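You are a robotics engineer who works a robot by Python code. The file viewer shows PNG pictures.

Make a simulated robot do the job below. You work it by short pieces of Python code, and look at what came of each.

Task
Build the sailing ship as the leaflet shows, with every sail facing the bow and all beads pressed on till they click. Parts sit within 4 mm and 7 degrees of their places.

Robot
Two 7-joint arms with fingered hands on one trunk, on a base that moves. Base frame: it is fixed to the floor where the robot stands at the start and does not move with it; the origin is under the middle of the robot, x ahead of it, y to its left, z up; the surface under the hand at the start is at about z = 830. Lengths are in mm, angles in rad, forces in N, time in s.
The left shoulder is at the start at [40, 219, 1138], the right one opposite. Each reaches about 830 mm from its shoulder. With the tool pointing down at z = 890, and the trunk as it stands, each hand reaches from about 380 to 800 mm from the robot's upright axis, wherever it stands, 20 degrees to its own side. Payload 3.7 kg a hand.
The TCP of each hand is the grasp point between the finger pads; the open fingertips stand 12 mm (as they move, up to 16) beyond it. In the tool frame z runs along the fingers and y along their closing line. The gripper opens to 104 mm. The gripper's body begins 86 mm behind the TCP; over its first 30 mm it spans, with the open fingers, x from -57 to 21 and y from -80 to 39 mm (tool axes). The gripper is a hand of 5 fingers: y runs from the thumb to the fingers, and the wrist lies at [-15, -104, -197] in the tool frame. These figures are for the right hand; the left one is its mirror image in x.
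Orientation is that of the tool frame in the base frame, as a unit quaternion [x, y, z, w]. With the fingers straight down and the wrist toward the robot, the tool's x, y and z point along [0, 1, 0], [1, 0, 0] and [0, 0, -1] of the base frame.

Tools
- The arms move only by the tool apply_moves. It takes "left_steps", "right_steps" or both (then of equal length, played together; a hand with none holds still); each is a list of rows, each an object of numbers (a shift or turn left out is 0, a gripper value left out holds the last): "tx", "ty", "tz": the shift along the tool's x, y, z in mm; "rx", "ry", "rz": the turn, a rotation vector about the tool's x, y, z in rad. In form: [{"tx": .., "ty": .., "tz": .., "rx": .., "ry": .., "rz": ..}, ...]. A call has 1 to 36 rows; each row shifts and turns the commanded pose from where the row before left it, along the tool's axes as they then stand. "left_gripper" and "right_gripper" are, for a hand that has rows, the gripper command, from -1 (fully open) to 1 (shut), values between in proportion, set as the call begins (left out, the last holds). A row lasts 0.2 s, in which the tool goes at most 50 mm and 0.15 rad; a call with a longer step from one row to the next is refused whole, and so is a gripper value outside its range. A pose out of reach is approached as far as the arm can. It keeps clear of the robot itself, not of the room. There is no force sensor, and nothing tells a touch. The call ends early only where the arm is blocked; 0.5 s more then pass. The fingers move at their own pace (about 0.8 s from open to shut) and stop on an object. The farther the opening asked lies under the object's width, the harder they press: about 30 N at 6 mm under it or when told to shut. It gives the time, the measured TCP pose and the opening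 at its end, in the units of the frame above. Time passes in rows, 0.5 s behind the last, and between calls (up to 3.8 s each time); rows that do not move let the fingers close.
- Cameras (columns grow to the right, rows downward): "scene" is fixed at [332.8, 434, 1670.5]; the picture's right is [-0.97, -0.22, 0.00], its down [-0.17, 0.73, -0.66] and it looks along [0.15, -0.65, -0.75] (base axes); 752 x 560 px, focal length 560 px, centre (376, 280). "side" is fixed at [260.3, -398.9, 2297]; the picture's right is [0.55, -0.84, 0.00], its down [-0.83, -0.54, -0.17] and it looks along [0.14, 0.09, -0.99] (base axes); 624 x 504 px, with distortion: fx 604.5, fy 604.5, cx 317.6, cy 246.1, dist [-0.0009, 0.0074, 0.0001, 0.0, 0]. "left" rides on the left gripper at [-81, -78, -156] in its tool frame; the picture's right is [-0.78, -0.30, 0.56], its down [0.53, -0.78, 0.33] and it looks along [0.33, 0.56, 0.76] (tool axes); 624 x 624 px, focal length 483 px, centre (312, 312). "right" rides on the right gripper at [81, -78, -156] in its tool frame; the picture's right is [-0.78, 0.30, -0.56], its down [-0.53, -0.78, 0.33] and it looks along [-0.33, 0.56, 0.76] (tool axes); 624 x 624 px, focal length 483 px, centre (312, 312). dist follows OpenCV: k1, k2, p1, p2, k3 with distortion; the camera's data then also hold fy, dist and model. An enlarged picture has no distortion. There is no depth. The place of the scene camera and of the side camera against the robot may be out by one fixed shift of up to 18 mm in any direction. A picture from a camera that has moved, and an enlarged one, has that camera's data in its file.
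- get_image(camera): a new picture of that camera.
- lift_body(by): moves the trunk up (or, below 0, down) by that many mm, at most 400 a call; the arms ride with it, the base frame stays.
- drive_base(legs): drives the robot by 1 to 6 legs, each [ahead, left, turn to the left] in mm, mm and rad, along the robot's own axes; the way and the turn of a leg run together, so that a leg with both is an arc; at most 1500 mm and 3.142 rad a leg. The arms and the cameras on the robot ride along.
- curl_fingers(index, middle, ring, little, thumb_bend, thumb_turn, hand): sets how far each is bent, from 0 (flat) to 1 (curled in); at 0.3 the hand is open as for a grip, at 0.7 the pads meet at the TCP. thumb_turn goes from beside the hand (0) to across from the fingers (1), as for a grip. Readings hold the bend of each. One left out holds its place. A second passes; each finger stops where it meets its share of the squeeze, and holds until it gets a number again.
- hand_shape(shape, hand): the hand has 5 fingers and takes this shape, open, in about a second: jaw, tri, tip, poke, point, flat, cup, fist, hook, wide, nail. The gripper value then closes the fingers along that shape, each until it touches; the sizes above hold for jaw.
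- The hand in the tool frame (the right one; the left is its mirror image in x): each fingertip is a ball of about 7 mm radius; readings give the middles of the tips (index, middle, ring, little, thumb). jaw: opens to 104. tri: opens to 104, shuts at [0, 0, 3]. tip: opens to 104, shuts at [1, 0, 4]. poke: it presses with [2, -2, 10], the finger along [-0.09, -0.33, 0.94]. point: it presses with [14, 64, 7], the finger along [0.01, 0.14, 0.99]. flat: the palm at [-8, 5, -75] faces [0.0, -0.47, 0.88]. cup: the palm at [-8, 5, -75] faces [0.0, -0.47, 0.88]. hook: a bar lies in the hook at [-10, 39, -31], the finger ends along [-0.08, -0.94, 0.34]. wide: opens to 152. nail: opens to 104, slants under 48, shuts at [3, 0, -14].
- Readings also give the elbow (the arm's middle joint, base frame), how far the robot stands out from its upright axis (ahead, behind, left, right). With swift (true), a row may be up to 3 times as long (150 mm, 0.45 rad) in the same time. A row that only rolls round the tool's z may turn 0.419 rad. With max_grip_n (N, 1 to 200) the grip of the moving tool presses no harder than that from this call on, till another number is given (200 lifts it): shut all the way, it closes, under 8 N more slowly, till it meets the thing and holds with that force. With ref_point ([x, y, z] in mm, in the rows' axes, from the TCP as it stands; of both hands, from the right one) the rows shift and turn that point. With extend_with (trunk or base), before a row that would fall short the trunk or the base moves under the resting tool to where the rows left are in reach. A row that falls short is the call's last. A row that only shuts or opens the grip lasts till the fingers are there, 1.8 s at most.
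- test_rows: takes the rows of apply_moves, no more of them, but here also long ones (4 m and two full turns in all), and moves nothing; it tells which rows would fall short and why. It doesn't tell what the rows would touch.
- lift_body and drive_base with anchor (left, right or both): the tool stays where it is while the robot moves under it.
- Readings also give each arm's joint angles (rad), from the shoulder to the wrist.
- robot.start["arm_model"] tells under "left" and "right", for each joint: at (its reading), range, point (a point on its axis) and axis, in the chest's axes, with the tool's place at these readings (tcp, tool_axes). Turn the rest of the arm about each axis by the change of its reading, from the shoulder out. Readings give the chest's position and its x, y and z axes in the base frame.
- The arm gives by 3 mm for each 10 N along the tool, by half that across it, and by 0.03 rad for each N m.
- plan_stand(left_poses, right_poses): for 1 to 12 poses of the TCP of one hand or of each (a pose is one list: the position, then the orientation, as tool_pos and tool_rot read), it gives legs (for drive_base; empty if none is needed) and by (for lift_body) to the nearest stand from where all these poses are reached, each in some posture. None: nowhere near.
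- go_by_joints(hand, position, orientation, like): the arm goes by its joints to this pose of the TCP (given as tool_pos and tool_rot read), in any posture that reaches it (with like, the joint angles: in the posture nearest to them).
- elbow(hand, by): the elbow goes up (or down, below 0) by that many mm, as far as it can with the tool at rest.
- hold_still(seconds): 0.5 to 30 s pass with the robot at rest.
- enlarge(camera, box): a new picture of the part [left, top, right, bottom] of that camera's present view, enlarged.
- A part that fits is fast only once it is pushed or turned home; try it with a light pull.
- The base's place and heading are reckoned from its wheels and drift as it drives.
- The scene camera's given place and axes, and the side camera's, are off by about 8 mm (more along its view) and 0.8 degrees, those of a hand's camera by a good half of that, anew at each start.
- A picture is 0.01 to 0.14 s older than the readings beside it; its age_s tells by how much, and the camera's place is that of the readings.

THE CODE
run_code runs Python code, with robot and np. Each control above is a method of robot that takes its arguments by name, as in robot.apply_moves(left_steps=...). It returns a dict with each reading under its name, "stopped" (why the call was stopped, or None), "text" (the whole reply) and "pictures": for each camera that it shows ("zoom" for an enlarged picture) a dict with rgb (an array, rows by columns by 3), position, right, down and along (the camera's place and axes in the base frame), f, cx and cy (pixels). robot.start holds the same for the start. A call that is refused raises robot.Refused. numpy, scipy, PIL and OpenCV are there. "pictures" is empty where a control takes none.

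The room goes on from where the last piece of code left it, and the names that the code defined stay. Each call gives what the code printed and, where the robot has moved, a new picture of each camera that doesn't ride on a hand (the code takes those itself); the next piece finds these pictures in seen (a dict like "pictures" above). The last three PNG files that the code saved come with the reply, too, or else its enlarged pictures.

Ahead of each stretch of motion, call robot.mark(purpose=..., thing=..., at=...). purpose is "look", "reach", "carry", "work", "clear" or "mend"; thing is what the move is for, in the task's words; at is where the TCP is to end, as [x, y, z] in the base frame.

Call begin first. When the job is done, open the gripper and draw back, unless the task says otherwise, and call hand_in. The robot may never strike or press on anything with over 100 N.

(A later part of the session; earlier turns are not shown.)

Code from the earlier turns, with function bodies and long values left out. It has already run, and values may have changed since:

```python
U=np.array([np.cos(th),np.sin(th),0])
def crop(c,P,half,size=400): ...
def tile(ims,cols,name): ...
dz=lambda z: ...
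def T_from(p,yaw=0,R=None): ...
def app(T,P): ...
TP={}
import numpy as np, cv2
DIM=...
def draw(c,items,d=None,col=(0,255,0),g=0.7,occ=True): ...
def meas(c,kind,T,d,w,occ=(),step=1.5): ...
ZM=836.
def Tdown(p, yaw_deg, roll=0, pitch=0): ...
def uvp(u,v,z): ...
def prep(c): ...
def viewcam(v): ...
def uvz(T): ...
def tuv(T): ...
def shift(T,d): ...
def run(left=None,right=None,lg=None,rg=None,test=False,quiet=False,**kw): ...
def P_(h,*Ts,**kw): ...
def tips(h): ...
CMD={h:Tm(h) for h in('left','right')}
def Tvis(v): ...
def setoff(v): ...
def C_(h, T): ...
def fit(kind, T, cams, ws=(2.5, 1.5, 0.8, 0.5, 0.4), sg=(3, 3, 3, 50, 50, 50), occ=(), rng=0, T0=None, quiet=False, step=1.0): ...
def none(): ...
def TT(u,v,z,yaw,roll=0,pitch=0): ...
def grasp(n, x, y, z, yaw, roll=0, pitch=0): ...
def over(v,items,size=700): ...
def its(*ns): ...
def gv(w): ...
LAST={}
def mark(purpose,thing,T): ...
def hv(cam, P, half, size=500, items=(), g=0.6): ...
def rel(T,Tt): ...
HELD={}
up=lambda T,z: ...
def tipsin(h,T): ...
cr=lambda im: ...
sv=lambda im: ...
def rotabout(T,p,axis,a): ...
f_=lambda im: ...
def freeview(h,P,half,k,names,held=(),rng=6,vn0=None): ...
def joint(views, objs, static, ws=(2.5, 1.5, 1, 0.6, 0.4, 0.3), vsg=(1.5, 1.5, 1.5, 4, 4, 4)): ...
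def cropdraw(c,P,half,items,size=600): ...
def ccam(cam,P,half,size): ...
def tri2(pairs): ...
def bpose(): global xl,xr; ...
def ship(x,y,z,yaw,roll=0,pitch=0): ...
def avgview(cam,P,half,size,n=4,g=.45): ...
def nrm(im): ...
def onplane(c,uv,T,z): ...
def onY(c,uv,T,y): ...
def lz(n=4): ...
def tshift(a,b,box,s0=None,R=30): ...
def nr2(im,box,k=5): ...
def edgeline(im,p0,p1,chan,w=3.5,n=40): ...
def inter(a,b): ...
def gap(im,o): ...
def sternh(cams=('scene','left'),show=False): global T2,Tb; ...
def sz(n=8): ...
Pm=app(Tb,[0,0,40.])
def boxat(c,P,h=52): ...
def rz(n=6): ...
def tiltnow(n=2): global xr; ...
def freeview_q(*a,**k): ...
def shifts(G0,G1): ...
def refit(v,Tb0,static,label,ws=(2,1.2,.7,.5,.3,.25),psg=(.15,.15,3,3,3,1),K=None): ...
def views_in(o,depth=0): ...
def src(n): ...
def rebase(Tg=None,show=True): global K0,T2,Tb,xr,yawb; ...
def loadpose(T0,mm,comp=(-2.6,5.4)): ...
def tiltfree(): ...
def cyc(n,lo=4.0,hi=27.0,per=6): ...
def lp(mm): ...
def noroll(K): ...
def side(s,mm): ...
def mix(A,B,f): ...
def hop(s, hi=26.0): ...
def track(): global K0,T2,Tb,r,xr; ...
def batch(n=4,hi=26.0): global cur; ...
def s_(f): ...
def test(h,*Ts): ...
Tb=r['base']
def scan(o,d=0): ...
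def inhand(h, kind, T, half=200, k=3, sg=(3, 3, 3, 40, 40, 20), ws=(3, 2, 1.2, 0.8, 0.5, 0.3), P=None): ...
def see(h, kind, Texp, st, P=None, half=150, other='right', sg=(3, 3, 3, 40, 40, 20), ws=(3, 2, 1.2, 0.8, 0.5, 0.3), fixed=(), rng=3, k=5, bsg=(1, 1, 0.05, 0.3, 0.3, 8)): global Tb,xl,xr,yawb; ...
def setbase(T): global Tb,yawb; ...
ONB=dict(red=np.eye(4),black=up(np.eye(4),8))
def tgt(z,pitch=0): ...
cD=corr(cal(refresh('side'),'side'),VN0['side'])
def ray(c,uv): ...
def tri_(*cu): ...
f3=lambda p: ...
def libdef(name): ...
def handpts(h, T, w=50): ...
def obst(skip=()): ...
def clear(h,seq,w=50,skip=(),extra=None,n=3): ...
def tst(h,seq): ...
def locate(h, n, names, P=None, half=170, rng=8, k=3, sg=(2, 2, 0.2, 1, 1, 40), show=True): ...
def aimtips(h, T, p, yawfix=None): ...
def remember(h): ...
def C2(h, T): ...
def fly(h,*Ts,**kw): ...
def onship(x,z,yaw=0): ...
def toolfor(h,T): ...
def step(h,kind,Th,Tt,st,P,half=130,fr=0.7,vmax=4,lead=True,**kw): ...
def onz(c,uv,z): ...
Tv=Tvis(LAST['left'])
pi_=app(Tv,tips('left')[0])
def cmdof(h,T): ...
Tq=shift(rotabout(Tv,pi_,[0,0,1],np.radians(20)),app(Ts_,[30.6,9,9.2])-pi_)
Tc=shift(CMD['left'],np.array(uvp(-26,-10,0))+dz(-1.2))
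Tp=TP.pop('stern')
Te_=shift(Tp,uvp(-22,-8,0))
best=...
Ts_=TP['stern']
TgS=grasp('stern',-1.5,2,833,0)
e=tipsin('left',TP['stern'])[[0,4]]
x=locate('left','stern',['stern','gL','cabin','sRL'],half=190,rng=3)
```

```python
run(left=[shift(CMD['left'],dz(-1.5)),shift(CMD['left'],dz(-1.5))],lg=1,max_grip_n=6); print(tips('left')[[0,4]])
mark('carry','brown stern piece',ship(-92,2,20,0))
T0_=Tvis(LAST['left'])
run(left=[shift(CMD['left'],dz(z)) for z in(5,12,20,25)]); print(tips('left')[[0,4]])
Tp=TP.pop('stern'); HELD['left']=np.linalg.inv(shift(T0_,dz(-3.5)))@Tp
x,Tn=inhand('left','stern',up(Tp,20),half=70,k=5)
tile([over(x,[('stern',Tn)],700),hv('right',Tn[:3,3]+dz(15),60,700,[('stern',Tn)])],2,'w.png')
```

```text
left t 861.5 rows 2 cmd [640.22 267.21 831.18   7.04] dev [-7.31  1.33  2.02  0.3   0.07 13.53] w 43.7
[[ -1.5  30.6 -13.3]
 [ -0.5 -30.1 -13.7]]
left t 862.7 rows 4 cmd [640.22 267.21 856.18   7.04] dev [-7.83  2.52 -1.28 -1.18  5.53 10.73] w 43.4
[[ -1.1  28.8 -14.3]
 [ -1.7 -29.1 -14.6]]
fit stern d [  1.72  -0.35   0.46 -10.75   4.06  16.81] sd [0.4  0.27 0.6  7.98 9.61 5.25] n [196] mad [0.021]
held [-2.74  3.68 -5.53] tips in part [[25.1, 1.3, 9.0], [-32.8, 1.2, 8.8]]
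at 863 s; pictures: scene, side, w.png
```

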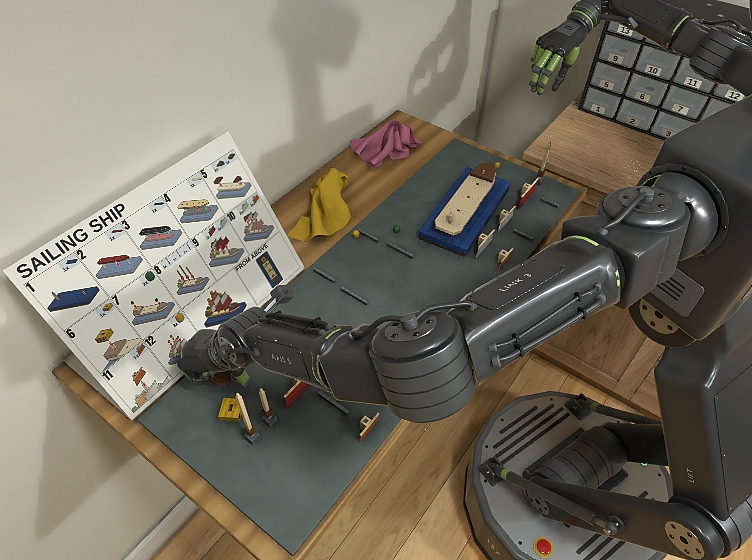

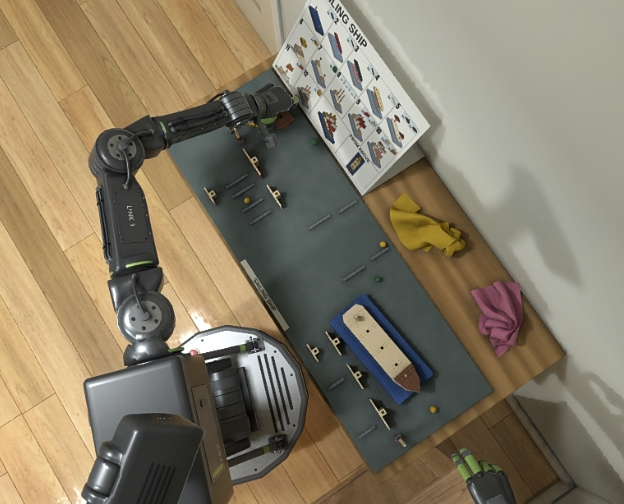

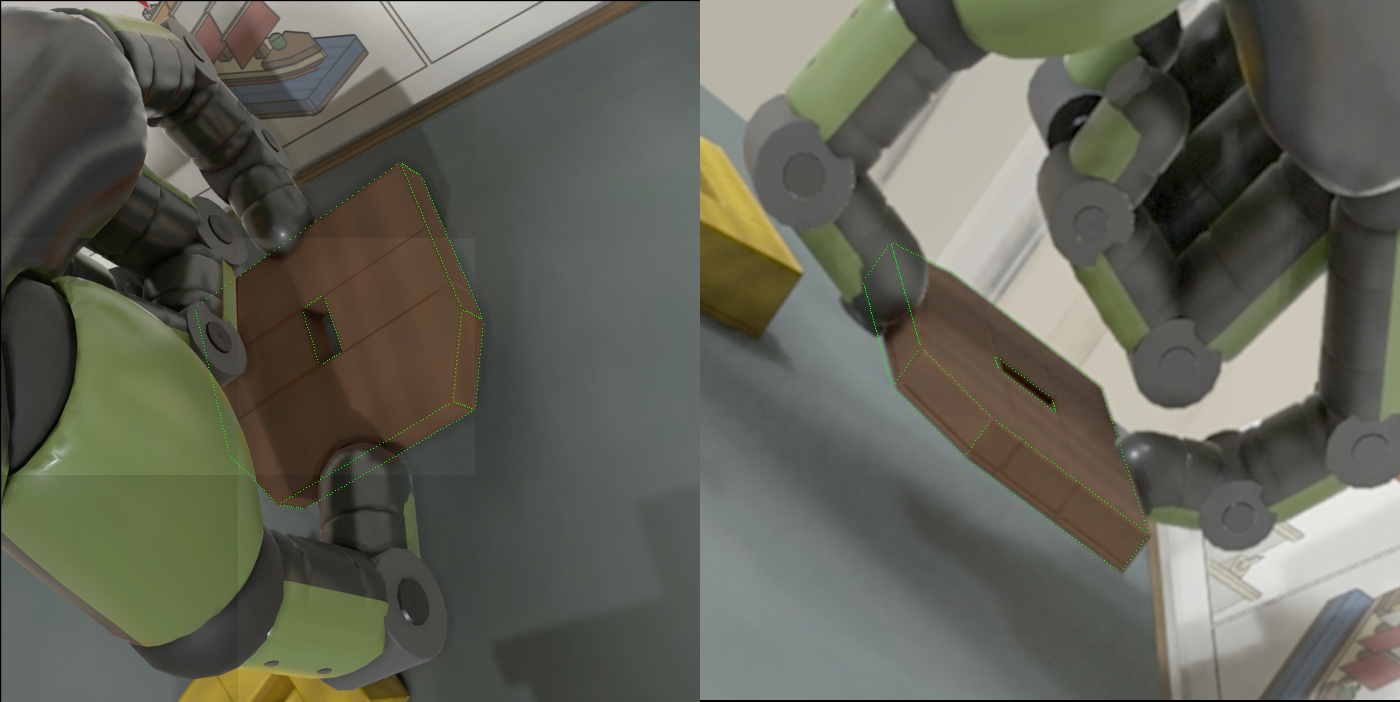

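```python
Tt=onship(-90,63); Tw=toolfor('left',Tt); print(tuv(Tw),Tw[:3,2])
seq=fly('left',shift(TgS,dz(110)+np.array(uvp(0,-25,0))),TT(615,80,975,-10),TT(570,-130,975,-55),shift(Tw,dz(35)),Tw,vmax=44,acc=10,vend=6,rnd=28)
tst('left',seq); clear('left',seq,w=45)
mark('carry','brown stern piece',shift(Tw,dz(-38)))
run(left=seq)
STAT=['base','black','tan','bow','sW1','sW2','sO2','sRR','yR','gM']
Ps_=app(Tb,[-60,0,35.])
Th,vs=see('left','stern',Tt,STAT,P=Ps_,half=130); remember('left'); print(rel(Th,Tt))
tile([over(v_,[('stern',Th),('base',Tb)],800) for v_ in vs],2,'w.png')
```

```text
[ 513.17 -248.57  918.66  -83.78] [ 0.01 -0.01 -1.  ]
22 every row is in reach
left 
clear [((13.3, 21, 0), 'postS'), ((19.9, 0, 2), 'leaflet'), ((26.7, 21, 1), 'tan')]
left t 868.3 rows 22 cmd [ 513.01 -250.89  917.66  -84.34] dev [-2.04  0.9  -0.96 -0.46  3.65  6.06] w 43.2
base moved [ 0.16 -0.05 -0.19]
stern on base [-90.2   -1.12  62.29  10.09   2.2  -17.15] t 868.3
[ -0.05  -1.15  -0.69  10.1    2.06 -17.34]
at 868 s; pictures: scene, side, w.png
```

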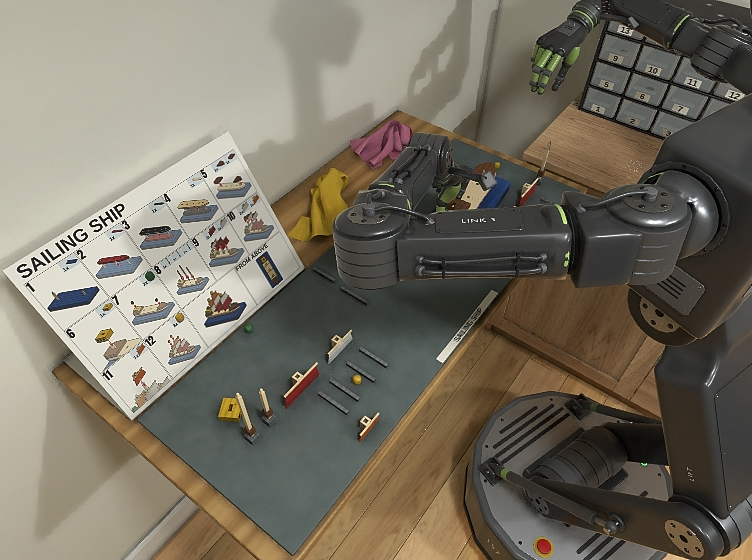

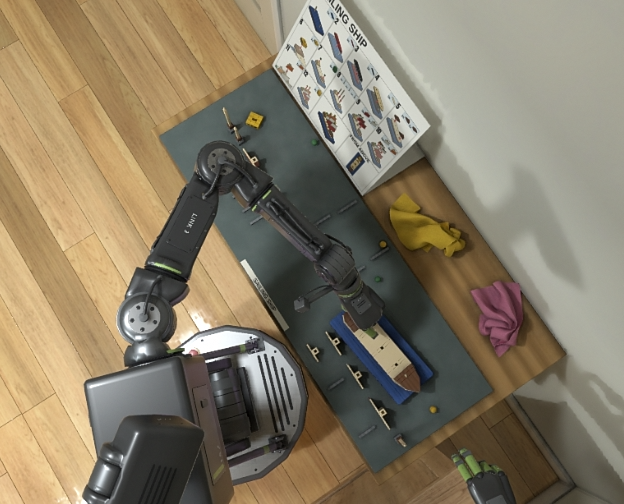

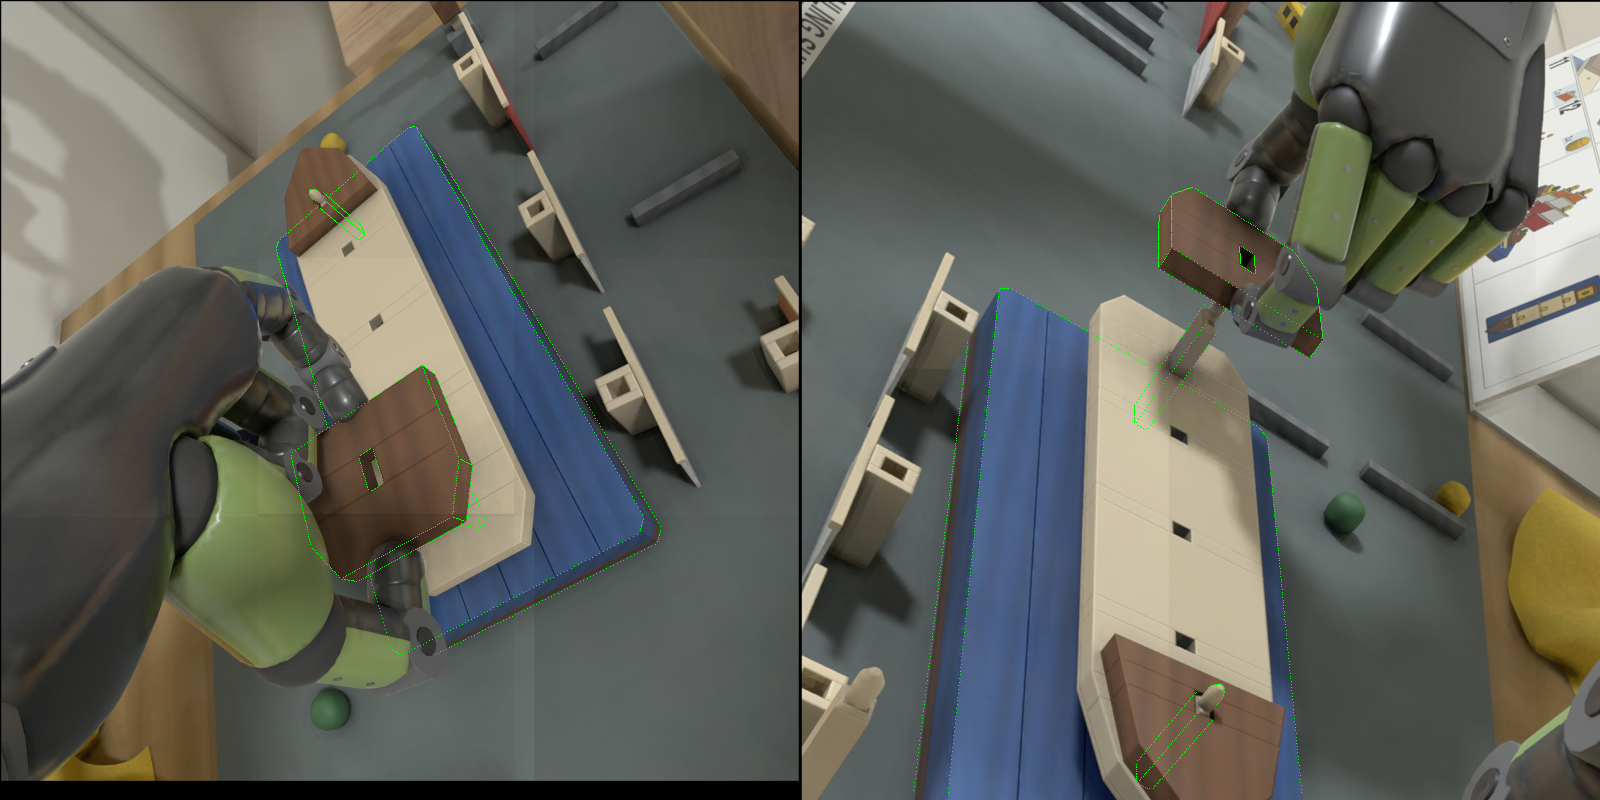

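```python
def thread(h,kind,Th,x,zs,st,P,tol=1.0,tilt=60,yaw=0,**kw):
    vs=None
    for i,z in enumerate(zs):
        Th,vs=step(h,kind,Th,onship(x,z,yaw),st,P,vmax=4 if i!=1 else 3.5,**kw); a=rel(Th,onship(x,z,yaw))
        if np.abs(a[:2]).max()>tol or np.abs(a[3:5]).max()>tilt or abs(a[2])>2.2: print('stop',a); break
    return Th,vs
Th,vs=thread('left','stern',Th,-90,(51,41,27),STAT,Ps_)
tile([over(v_,[('stern',Th),('base',Tb)],700) for v_ in vs],2,'w.png')
```

```text
left t 869.4 rows 4 cmd [ 514.08 -250.93  906.34  -83.65] dev [-2.82  0.52  0.06 -0.2   4.61  8.16] w 43.2
base moved [ 0.02 -0.   -0.03]
stern on base [-89.31   0.72  50.85   0.27  -1.24  -3.1 ] t 869.4
left t 870.5 rows 4 cmd [ 513.27 -250.31  896.49  -83.53] dev [-2.89  1.16  0.81 -1.05  4.32  6.  ] w 43.2
base moved [-0.01  0.   -0.02]
stern on base [-90.36  -0.2   41.88  -1.71  -1.88  -1.86] t 870.5
left t 871.9 rows 5 cmd [ 513.51 -250.63  881.61  -83.45] dev [-3.34  0.95 -1.01 -2.5   5.35  4.7 ] w 43.2
base moved [ 0.02  0.   -0.02]
stern on base [-90.29  -0.21  26.23  -7.74  -1.67  -3.75] t 871.9
at 872 s; pictures: scene, side, w.png
```

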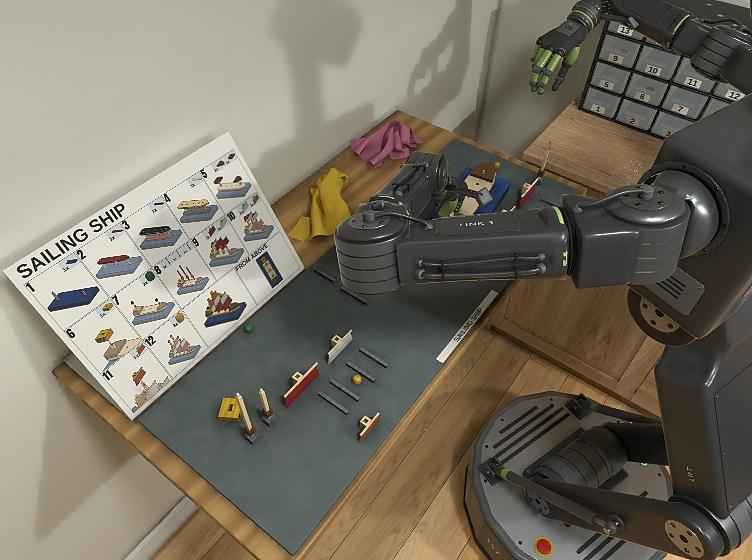

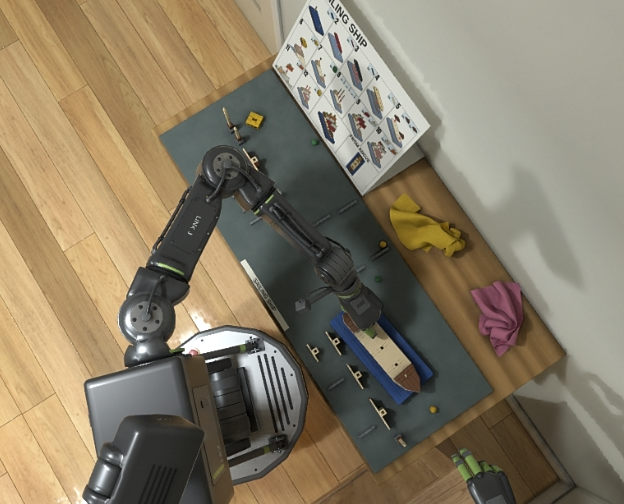

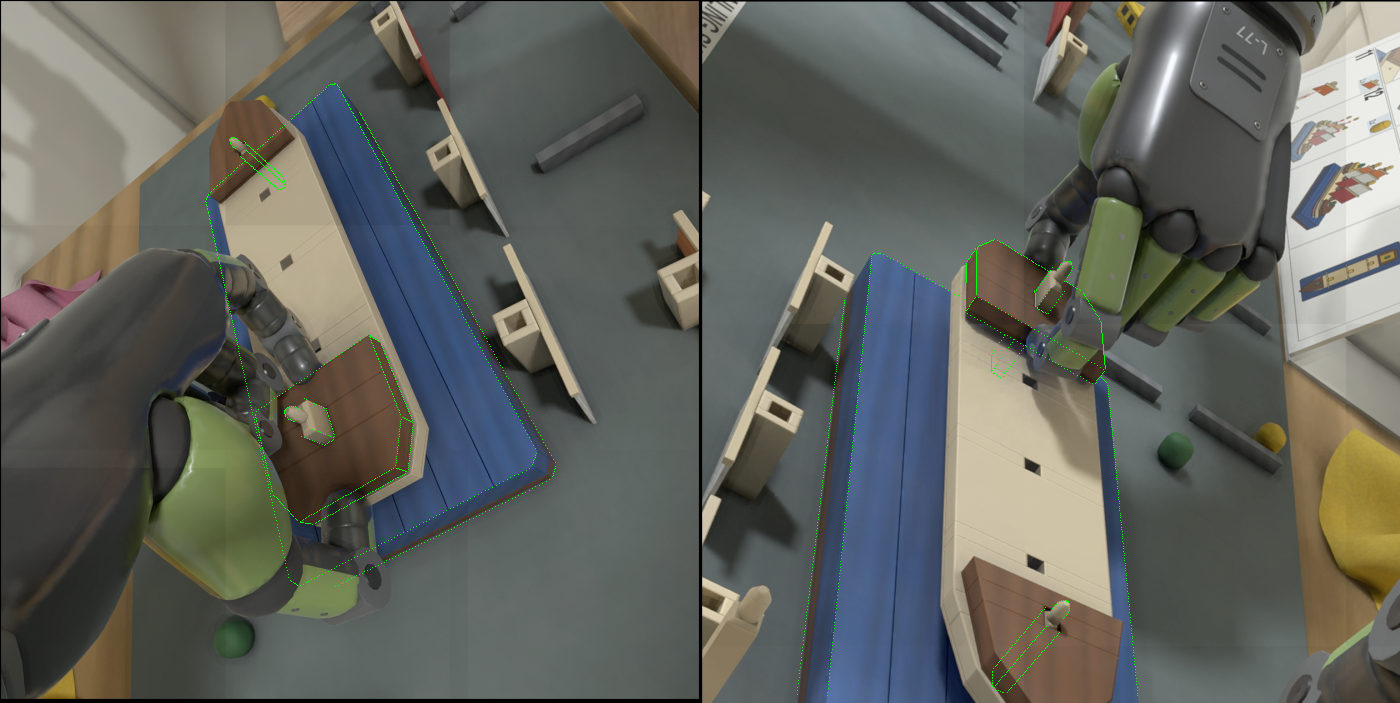

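```python
T0_=Tvis(LAST['left']); ONB['stern']=T_from([-90,0,24],0); setbase(Tb)
TgC=grasp('cabin',0,0,833.5,0); print(tuv(TgC))
clear('left',[TgC],w=40,skip=['cabin'],n=5)
seq=fly('left',shift(T0_,dz(85)),TT(585,-60,985,-65),TT(605,150,1010,-58),shift(TgC,dz(175)),shift(TgC,dz(27)),rnd=28)
tst('left',seq+[C2('left',TgC)]); clear('left',seq[3:],w=40,n=5); none()
```

```text
[580.09 305.01 833.5  -57.61]
clear [((8.0, 0, 17), 'mA'), ((21.8, 0, 5), 'kmA'), ((37.1, 0, 7), 'mB'), ((43.9, 0, 1), 'kmB'), ((62.8, 0, 4), 'sRL')]
23 every row is in reach
left 
clear [((5.6, 18, 1), 'cabin'), ((12.6, 17, 7), 'mA'), ((34.6, 18, 1), 'kmA'), ((41.9, 18, 7), 'mB'), ((48.6, 18, 1), 'kmB')]
at 872 s; pictures: scene, side, n.png
```

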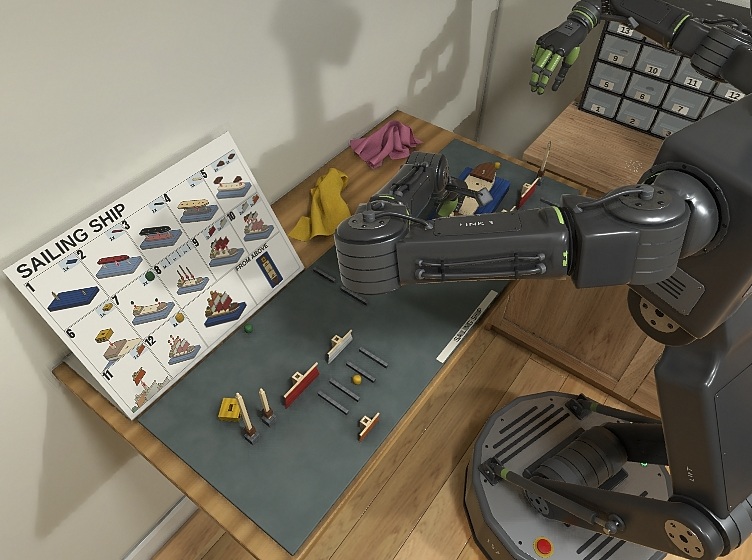

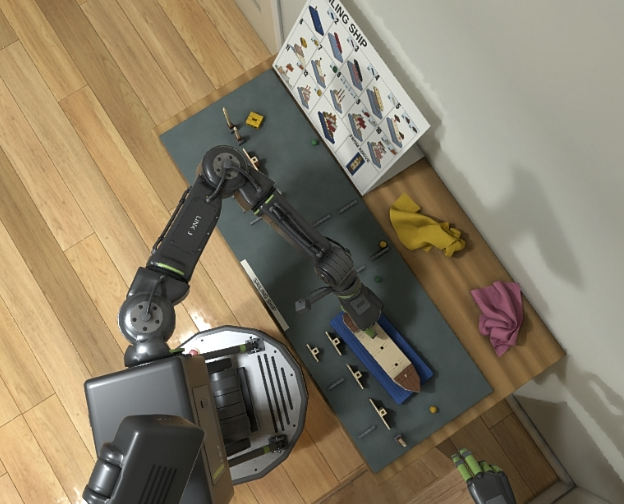

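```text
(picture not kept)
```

```python
HELD.pop('left',None)
mark('clear','brown stern piece',shift(CMD['left'],dz(40)))
run(left=[CMD['left']],lg=gv(51)); print(tips('left')[[0,4]])
run(left=[shift(CMD['left'],dz(z)) for z in(8,22,38)])
off=3*TgC[:3,0]
seq=fly('left',shift(T0_,dz(85)),TT(585,-60,985,-65),TT(605,150,1010,-58),shift(TgC,dz(175)+off),shift(TgC,dz(29)+off),rnd=28)
mark('reach','yellow cabin',TgC)
run(left=seq,lg=gv(40)); print(tips('left')[[0,4]])
x=locate('left','cabin',['cabin','gL','sRL','sWL','mA','mB','kmA','kmB'],half=190); remember('left')
xr=freeview_q('right',Pm,150,5,STAT+['stern'],rng=2,vn0=LAST['right']['vn']); LAST['right']=xr
print('stern',rel(fit('stern',TP['stern'],[viewcam(xr)],sg=(.4,.4,2,20,20,50),quiet=True),Tb))
tile([over(x,its('cabin','mA','mB','kmA','kmB','sRL'),800),hv('scene',uvp(540,320,930),110,800)],2,'w.png')
```

```text
left t 873.0 rows 1 cmd [ 513.51 -250.63  881.61  -83.45] dev [-3.6   0.3   1.49 -8.81  5.72  2.7 ] w 52.5
[[  0.5  33.2 -11.4]
 [  0.1 -34.2 -12.3]]
left t 874.1 rows 3 cmd [ 513.51 -250.63  919.61  -83.45] dev [-2.36 -0.04  0.29 -3.91  2.9   4.7 ] w 52.7
left t 879.2 rows 21 cmd [588.15 304.29 863.64 -58.2 ] dev [-7.51  0.96 -1.54 -3.26  5.71  5.31] w 41.6
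[[ -2.1  27.2 -13.9]
 [ -1.2 -29.5 -15.2]]
  left vn [-0.41  1.25  0.44 -0.41  2.08 -4.02] n 908 mad 0.032
cabin shift [-0.03 -0.07  0.04  1.74]
tool [581.54 306.94 862.63 -57.86] tips in cabin [[26.4, 0.1, 39.1], [-30.3, 1.4, 40.6]]
stern [-90.04   0.31  23.91   0.57  -1.98  -2.86]
at 879 s; pictures: scene, side, w.png
```

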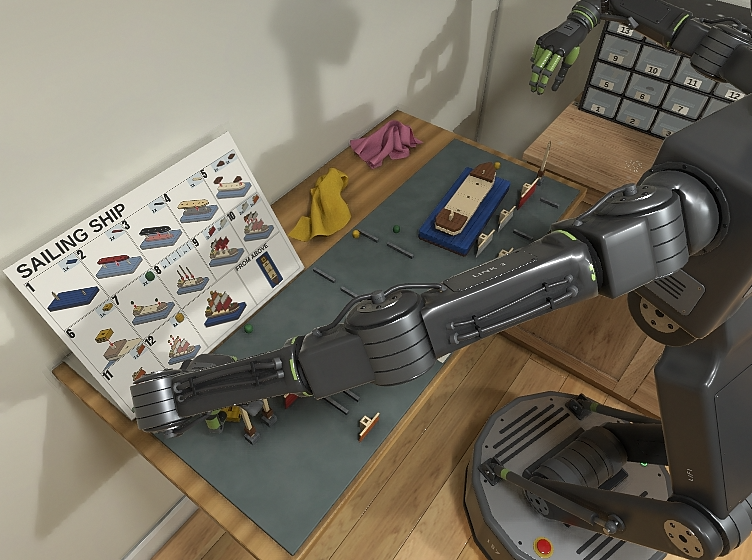

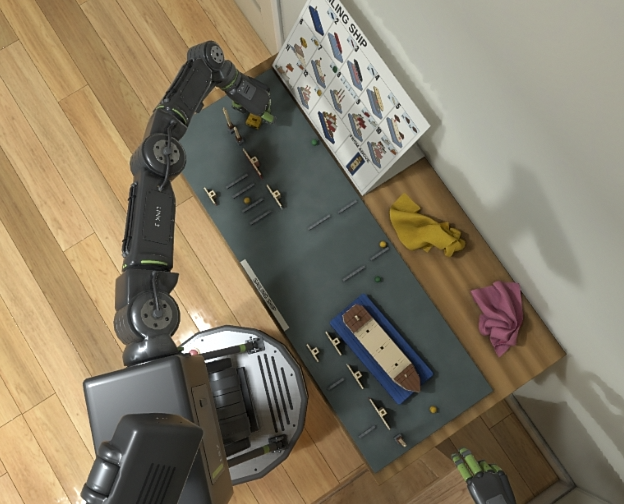

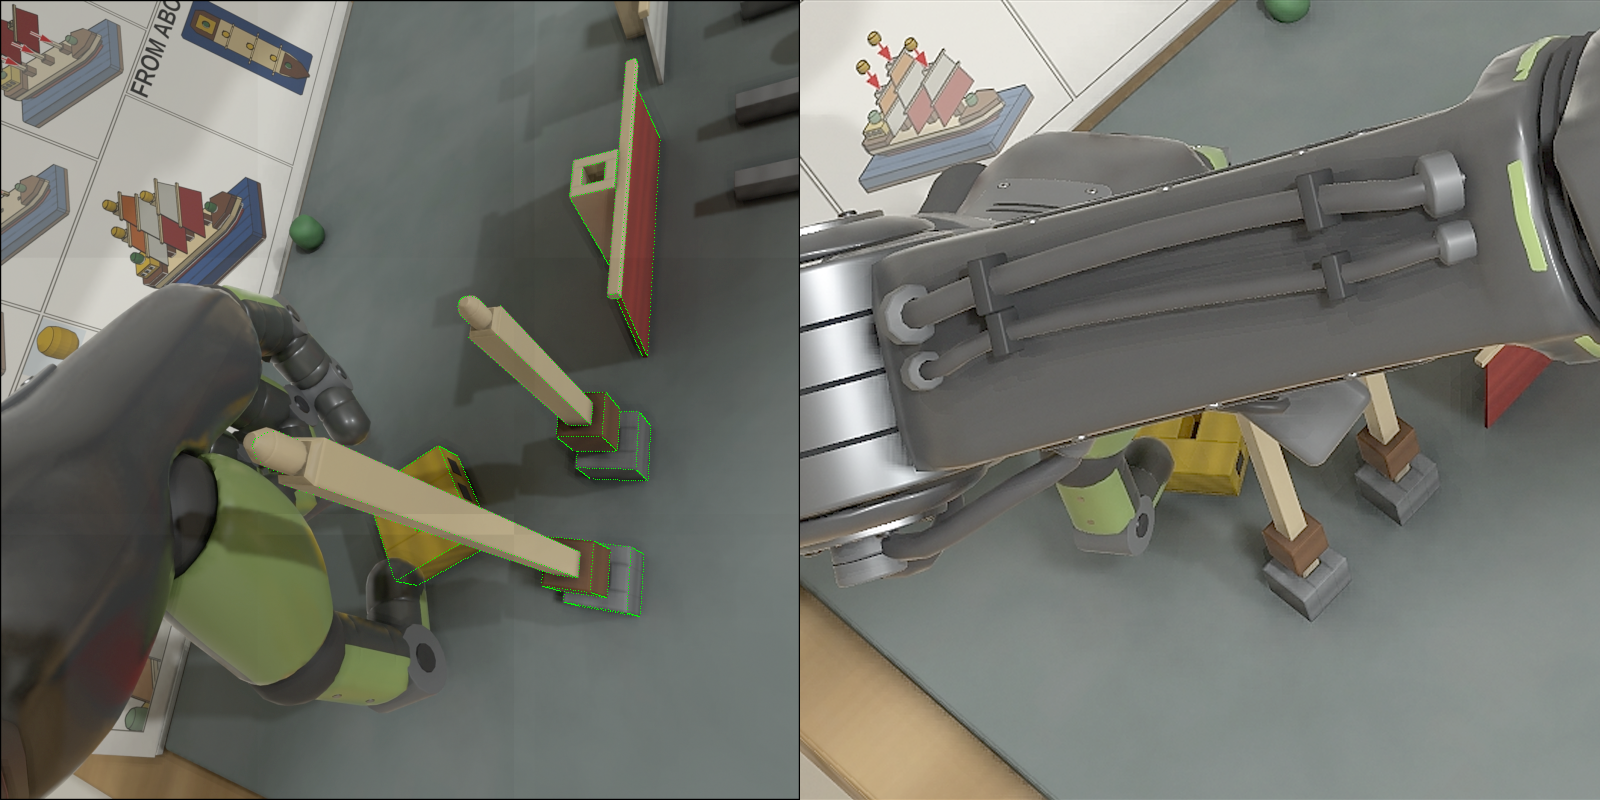

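```python
Tg=aimtips('left',TP['cabin'],[0,0.5,10.8])
run(left=P_('left',shift(Tg,dz(18)),Tg,vmax=9,acc=5,vend=3,rnd=3))
x=locate('left','cabin',['cabin','gL','sRL','mA','mB','kmA','kmB'],half=190,rng=3,show=False)
e=tipsin('left',TP['cabin'])[[0,4]].mean(0)
if abs(e[0])<2.2 and abs(e[1])<3 and e[2]<12.5:
    T0_=Tvis(LAST['left'])
    run(left=[CMD['left']]*2,lg=1,max_grip_n=6); print(tips('left')[[0,4]])
    mark('carry','yellow cabin',ship(-90,0,28,0))
    run(left=[shift(CMD['left'],dz(z)) for z in(5,12,20,25)]); print(tips('left')[[0,4]])
    Tp=TP.pop('cabin'); HELD['left']=np.linalg.inv(T0_)@Tp
    x,Tn=inhand('left','cabin',up(Tp,25),half=60,k=5)
    tile([over(x,[('cabin',Tn)],700),hv('right',Tn[:3,3]+dz(15),60,700,[('cabin',Tn)])],2,'w.png')
```

```text
left t 880.6 rows 6 cmd [589.   302.52 834.59 -58.2 ] dev [-8.38  2.28 -0.69 -4.1   3.01  3.31] w 41.6
  left vn [-0.27 -0.09  0.53 -2.26  1.39 -4.08] n 788 mad 0.029
cabin shift [-0.04 -0.06 -0.01  4.59]
tool [582.03 305.03 834.86 -57.87] tips in cabin [[28.3, -0.6, 11.4], [-28.4, 1.0, 12.8]]
left t 882.1 rows 2 cmd [589.   302.52 834.59 -58.2 ] dev [-8.69  2.48 -1.19 -3.26  5.71  3.32] w 28.7
[[ -1.8  21.5 -14.3]
 [ -2.  -23.7 -15.3]]
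left t 883.3 rows 4 cmd [589.   302.52 859.59 -58.2 ] dev [-8.81  1.01  0.31 -3.26  5.71  5.31] w 28.4
[[ -3.4  21.2 -12.5]
 [ -2.  -23.7 -15.3]]
fit cabin d [  0.41   0.65   3.45 167.9  -31.38  37.78] sd [ 0.41  0.27  0.67  7.51 15.12  7.04] n [34] mad [0.072]
held [-1.15 -0.68 -5.91] tips in part [[22.0, -2.2, 6.3], [-22.7, 1.9, 10.0]]
at 883 s; pictures: scene, side, w.png
```

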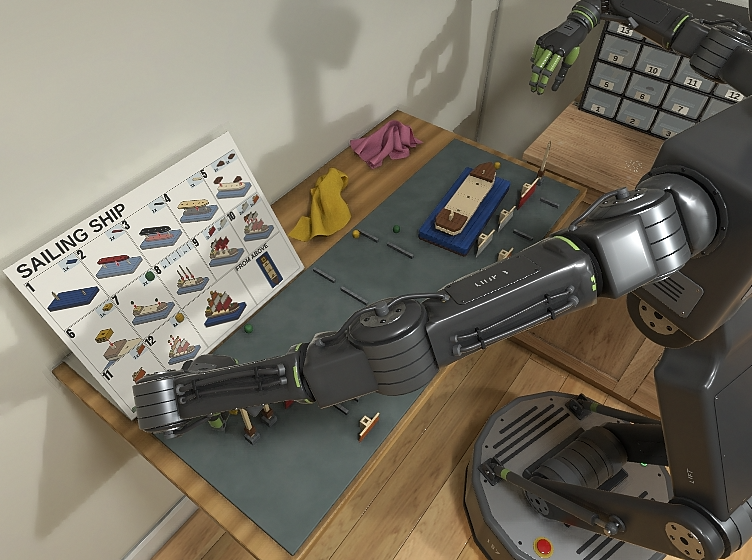

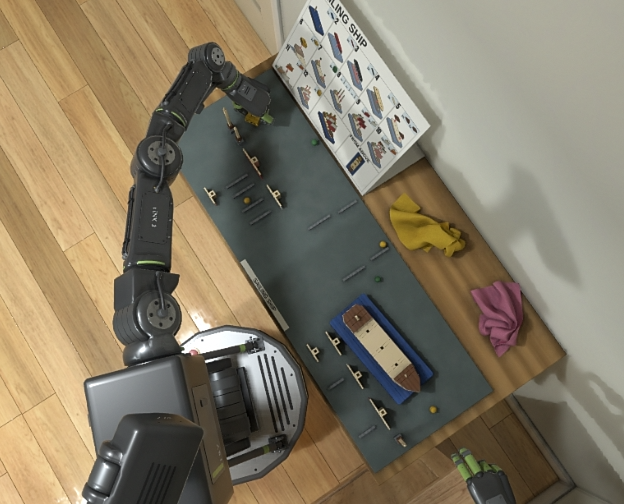

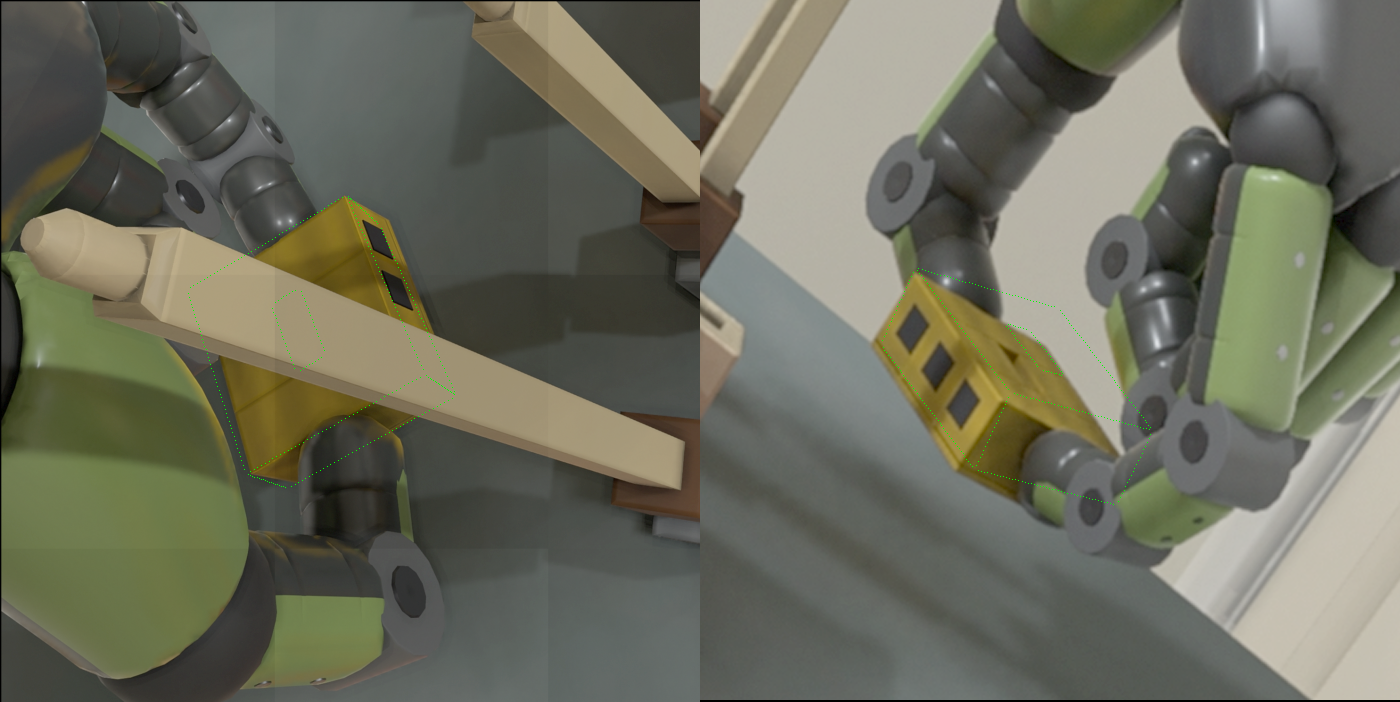

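```python
xl=freeview('left',up(Tp,25)[:3,3],190,3,['gL','sRL','mA','mB','kmA','kmB'],[('cabin',up(Tp,25))],rng=2,vn0=LAST['left']['vn']); LAST['left']=xl; setoff(xl)
xr=freeview('right',up(Tp,25)[:3,3],130,6,['sRL','sWL','mA','mB','kmA','kmB','gL'],[('cabin',up(Tp,25))],rng=3,vn0=LAST['right']['vn'])
Tn=fit('cabin',up(Tp,25),[viewcam(xl),viewcam(xr)],ws=(3,2,1.2,.8,.5),sg=(2,2,2,150,80,60),occ=its('mA','mB')); HELD['left']=np.linalg.inv(Tvis(xl))@Tn
print(rel(Tn,Tp),tipsin('left',Tn)[[0,4]])
cc=lambda v_,T,k,half,sz:draw(dict(crop(viewcam(v_),T[:3,3],half,sz),mask=None),[(k,T)],g=.6)
tile([cc(xl,Tn,'cabin',40,600),cc(xr,Tn,'cabin',40,600)],2,'w.png')
```

```text
left vn [ 0.16  0.19  1.18 -1.63  3.03 -2.74] n 758 mad 0.028
  right vn [ 2.25  1.37  1.73  1.31 -1.88  0.65] n 764 mad 0.099
fit cabin d [ 0.53 -0.02 -0.57 -3.94 -3.21 -4.23] sd [0.06 0.05 0.03 2.23 2.34 3.27] n [68, 215] mad [0.026, 0.055]
[ 0.53 -0.02 24.43 -3.94 -3.21 -4.23] [[ 21.32  -1.39   9.07]
 [-23.55   0.28  12.16]]
at 883 s; pictures: w.png
```

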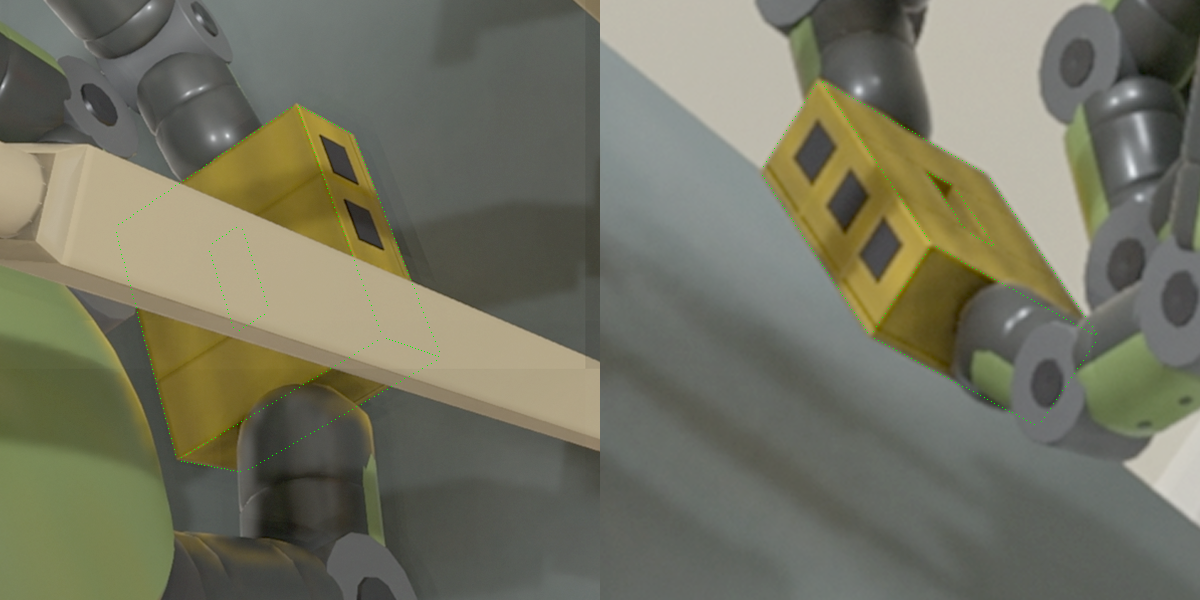

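```python
Tt=onship(-90,63); Tw=toolfor('left',Tt); print(tuv(Tw),Tw[:3,2])
seq=fly('left',shift(TgC,dz(175)+off),TT(605,150,1010,-58),TT(580,-80,985,-68),shift(Tw,dz(35)),Tw,vmax=44,acc=10,vend=6,rnd=28)
tst('left',seq); clear('left',seq,w=35)
mark('carry','yellow cabin',shift(Tw,dz(-30)))
run(left=seq)
STAT=['base','black','tan','bow','stern','sW1','sW2','sO2','sRR','yR','gM']
Th,vs=see('left','cabin',Tt,STAT,P=Ps_,half=130); remember('left'); print(rel(Th,Tt))
if np.abs(rel(Th,Tt)[:2]).max()<3.5 and np.abs(rel(Th,Tt)[3:]).max()<80:
    Th,vs=thread('left','cabin',Th,-90,(51,42,33.5),STAT,Ps_)
tile([over(v_,[('cabin',Th),('base',Tb)],700) for v_ in vs],2,'w.png')
```

```text
[ 512.91 -252.46  920.92  -83.63] [ 0.    0.01 -1.  ]
23 every row is in reach
left 
clear [((9.0, 22, 1), 'postS'), ((15.6, 0, 7), 'mA'), ((21.6, 22, 1), 'stern')]
left t 889.0 rows 23 cmd [ 514.17 -254.53  920.66  -84.1 ] dev [-3.47  0.61  1.74 -4.82  6.72 10.11] w 28.5
base moved [ 0.07  0.02 -0.07]
cabin on base [-89.73   0.35  63.4   11.6   -1.56   4.13] t 889.0
[ 0.33  0.38  0.39 11.54 -1.65  4.05]
left t 890.2 rows 4 cmd [ 513.76 -254.31  908.24  -84.27] dev [-3.81  0.39  0.56 -5.42  0.47 13.03] w 28.5
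base moved [-0.01 -0.   -0.12]
cabin on base [-90.02   0.58  50.74  12.24  -2.16   3.3 ] t 890.2
left t 891.3 rows 4 cmd [ 513.15 -254.39  899.48  -84.4 ] dev [-3.27  1.64  0.52  2.68  6.46  5.17] w 28.5
base moved [-0.   -0.    0.03]
cabin on base [-90.43  -0.19  42.     0.01   2.64  -7.58] t 891.3
left t 892.2 rows 3 cmd [ 513.4  -254.79  890.98  -84.1 ] dev [-4.43  1.11  0.72  4.03  8.58  8.08] w 28.5
base moved [-0.02  0.   -0.01]
cabin on base [-89.66   2.2   31.78 135.11  42.4   12.95] t 892.2
stop [  0.34   2.2   -1.72 135.11  42.4   12.95]
at 892 s; pictures: scene, side, w.png
```

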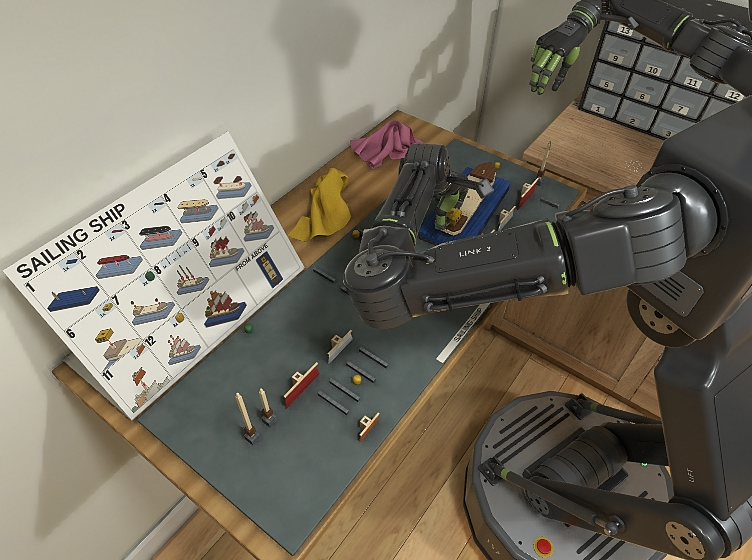

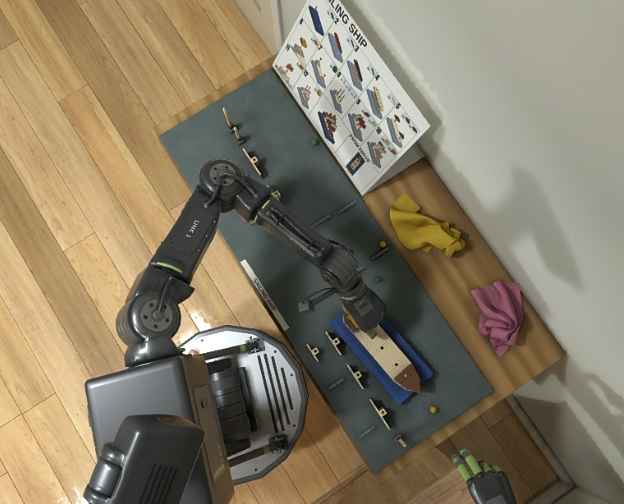

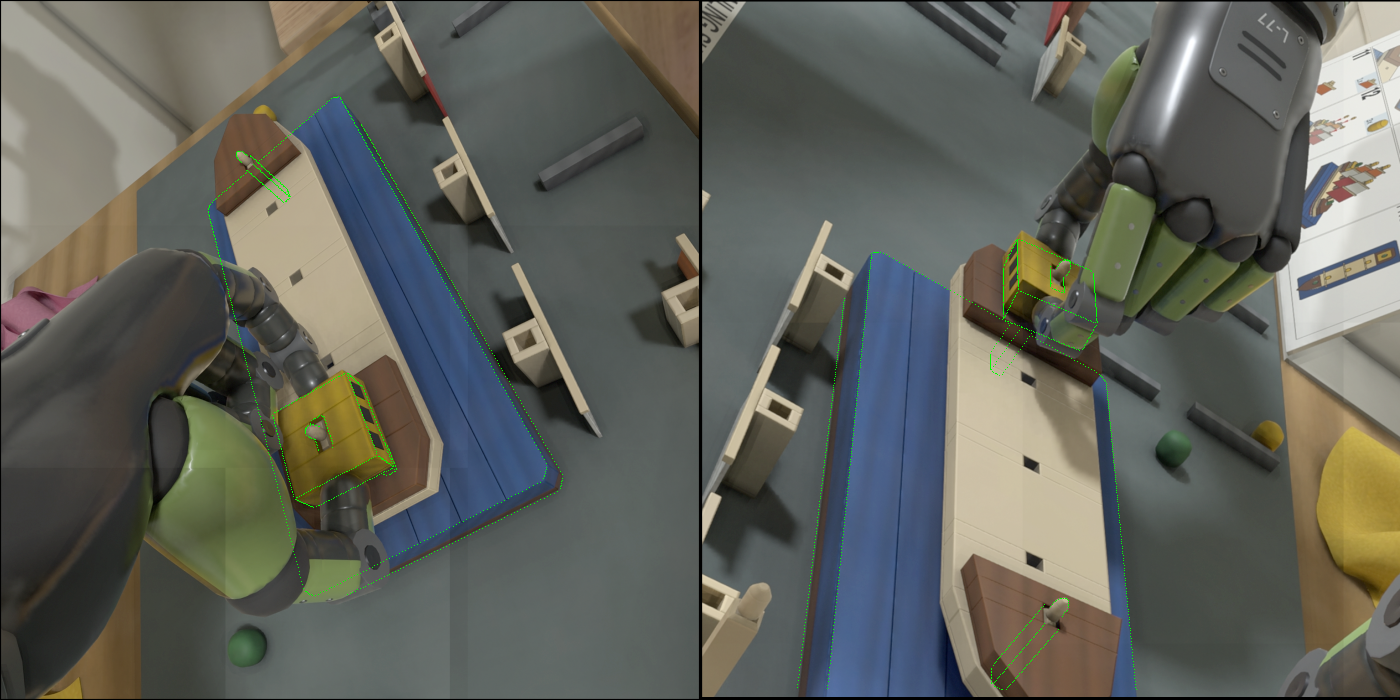

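```python
Tn=fit('cabin',onship(-90,33.5),[viewcam(v_) for v_ in vs],ws=(1.2,.8,.5,.3),sg=(.5,.5,2,30,30,30),occ=its('base')); print(rel(Tn,Tb))
tile([cc(v_,Tn,'cabin',35,600) for v_ in vs],2,'w.png')
```

```text
fit cabin d [ 0.03 -0.03 -0.32 -1.8   3.88 -0.56] sd [0.06 0.05 0.06 3.95 3.29 2.39] n [141, 169] mad [0.054, 0.054]
[-89.97  -0.03  33.18  -1.8    3.88  -0.56]
at 892 s; pictures: w.png
```

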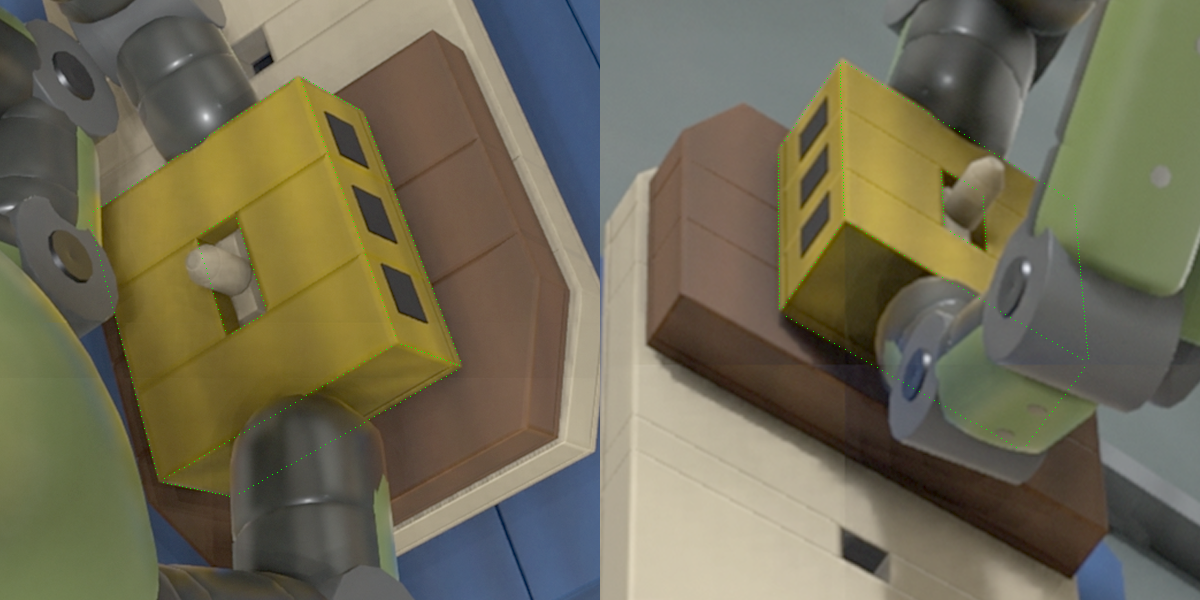

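```python
HELD.pop('left',None); T0_=Tvis(LAST['left']); ONB['cabin']=T_from([-90,0,32],0); setbase(Tb)
print('bars',[f3(onz(cD,p,ZM+8)) for p in((343,279),(364,267),(372,261),(388,251))])
pB=TP['gM'][:3,3]; TgG=Tdown([pB[0],pB[1],833.5],-83-23.5)
mark('clear','yellow cabin',shift(CMD['left'],dz(40)))
run(left=[CMD['left']],lg=gv(41)); print(tips('left')[[0,4]])
run(left=[shift(CMD['left'],dz(z)) for z in(7,20,32)])
seq=fly('left',shift(T0_,dz(44)+np.array(uvp(25,10,0))),shift(TgG,dz(85)),shift(TgG,dz(24)),vmax=35,rnd=20)
tst('left',seq); clear('left',seq,w=24)
mark('reach','green bead',TgG)
run(left=seq,lg=gv(24)); print(tips('left')[[0,4]])
STAT=STAT+['cabin']
x=locate('left','gM',['gM','base','tan','black','stern','cabin','bow','sW1','sW2'],half=210,sg=(2,2,.2,1,1,1)); remember('left')
xr=freeview_q('right',Pm,150,5,STAT,rng=2,vn0=LAST['right']['vn']); LAST['right']=xr
print('cabin',rel(fit('cabin',TP['cabin'],[viewcam(xr)],ws=(1.2,.8,.5,.3),sg=(.4,.4,2,20,20,50),quiet=True),Tb))
tile([over(x,its('gM','base','cabin','stern'),800),hv('left',pB+dz(12),35,800,its('gM'))],2,'w.png')
```

```text
Traceback (most recent call last):
  File "code224", line 2, in <module>
    print('bars',[f3(onz(cD,p,ZM+8)) for p in((343,279),(364,267),(372,261),(388,251))])
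                     ~~~^^^^^^^^^^^
  File "code211", line 2, in onz
    def onz(c,uv,z): o,d=ray(c,uv); return o+d*(z-o[2])/d[2]
                         ~~~^^^^^^
TypeError: ray() missing 1 required positional argument: 'v'
at 892 s; pictures: none, as the robot has not moved
```

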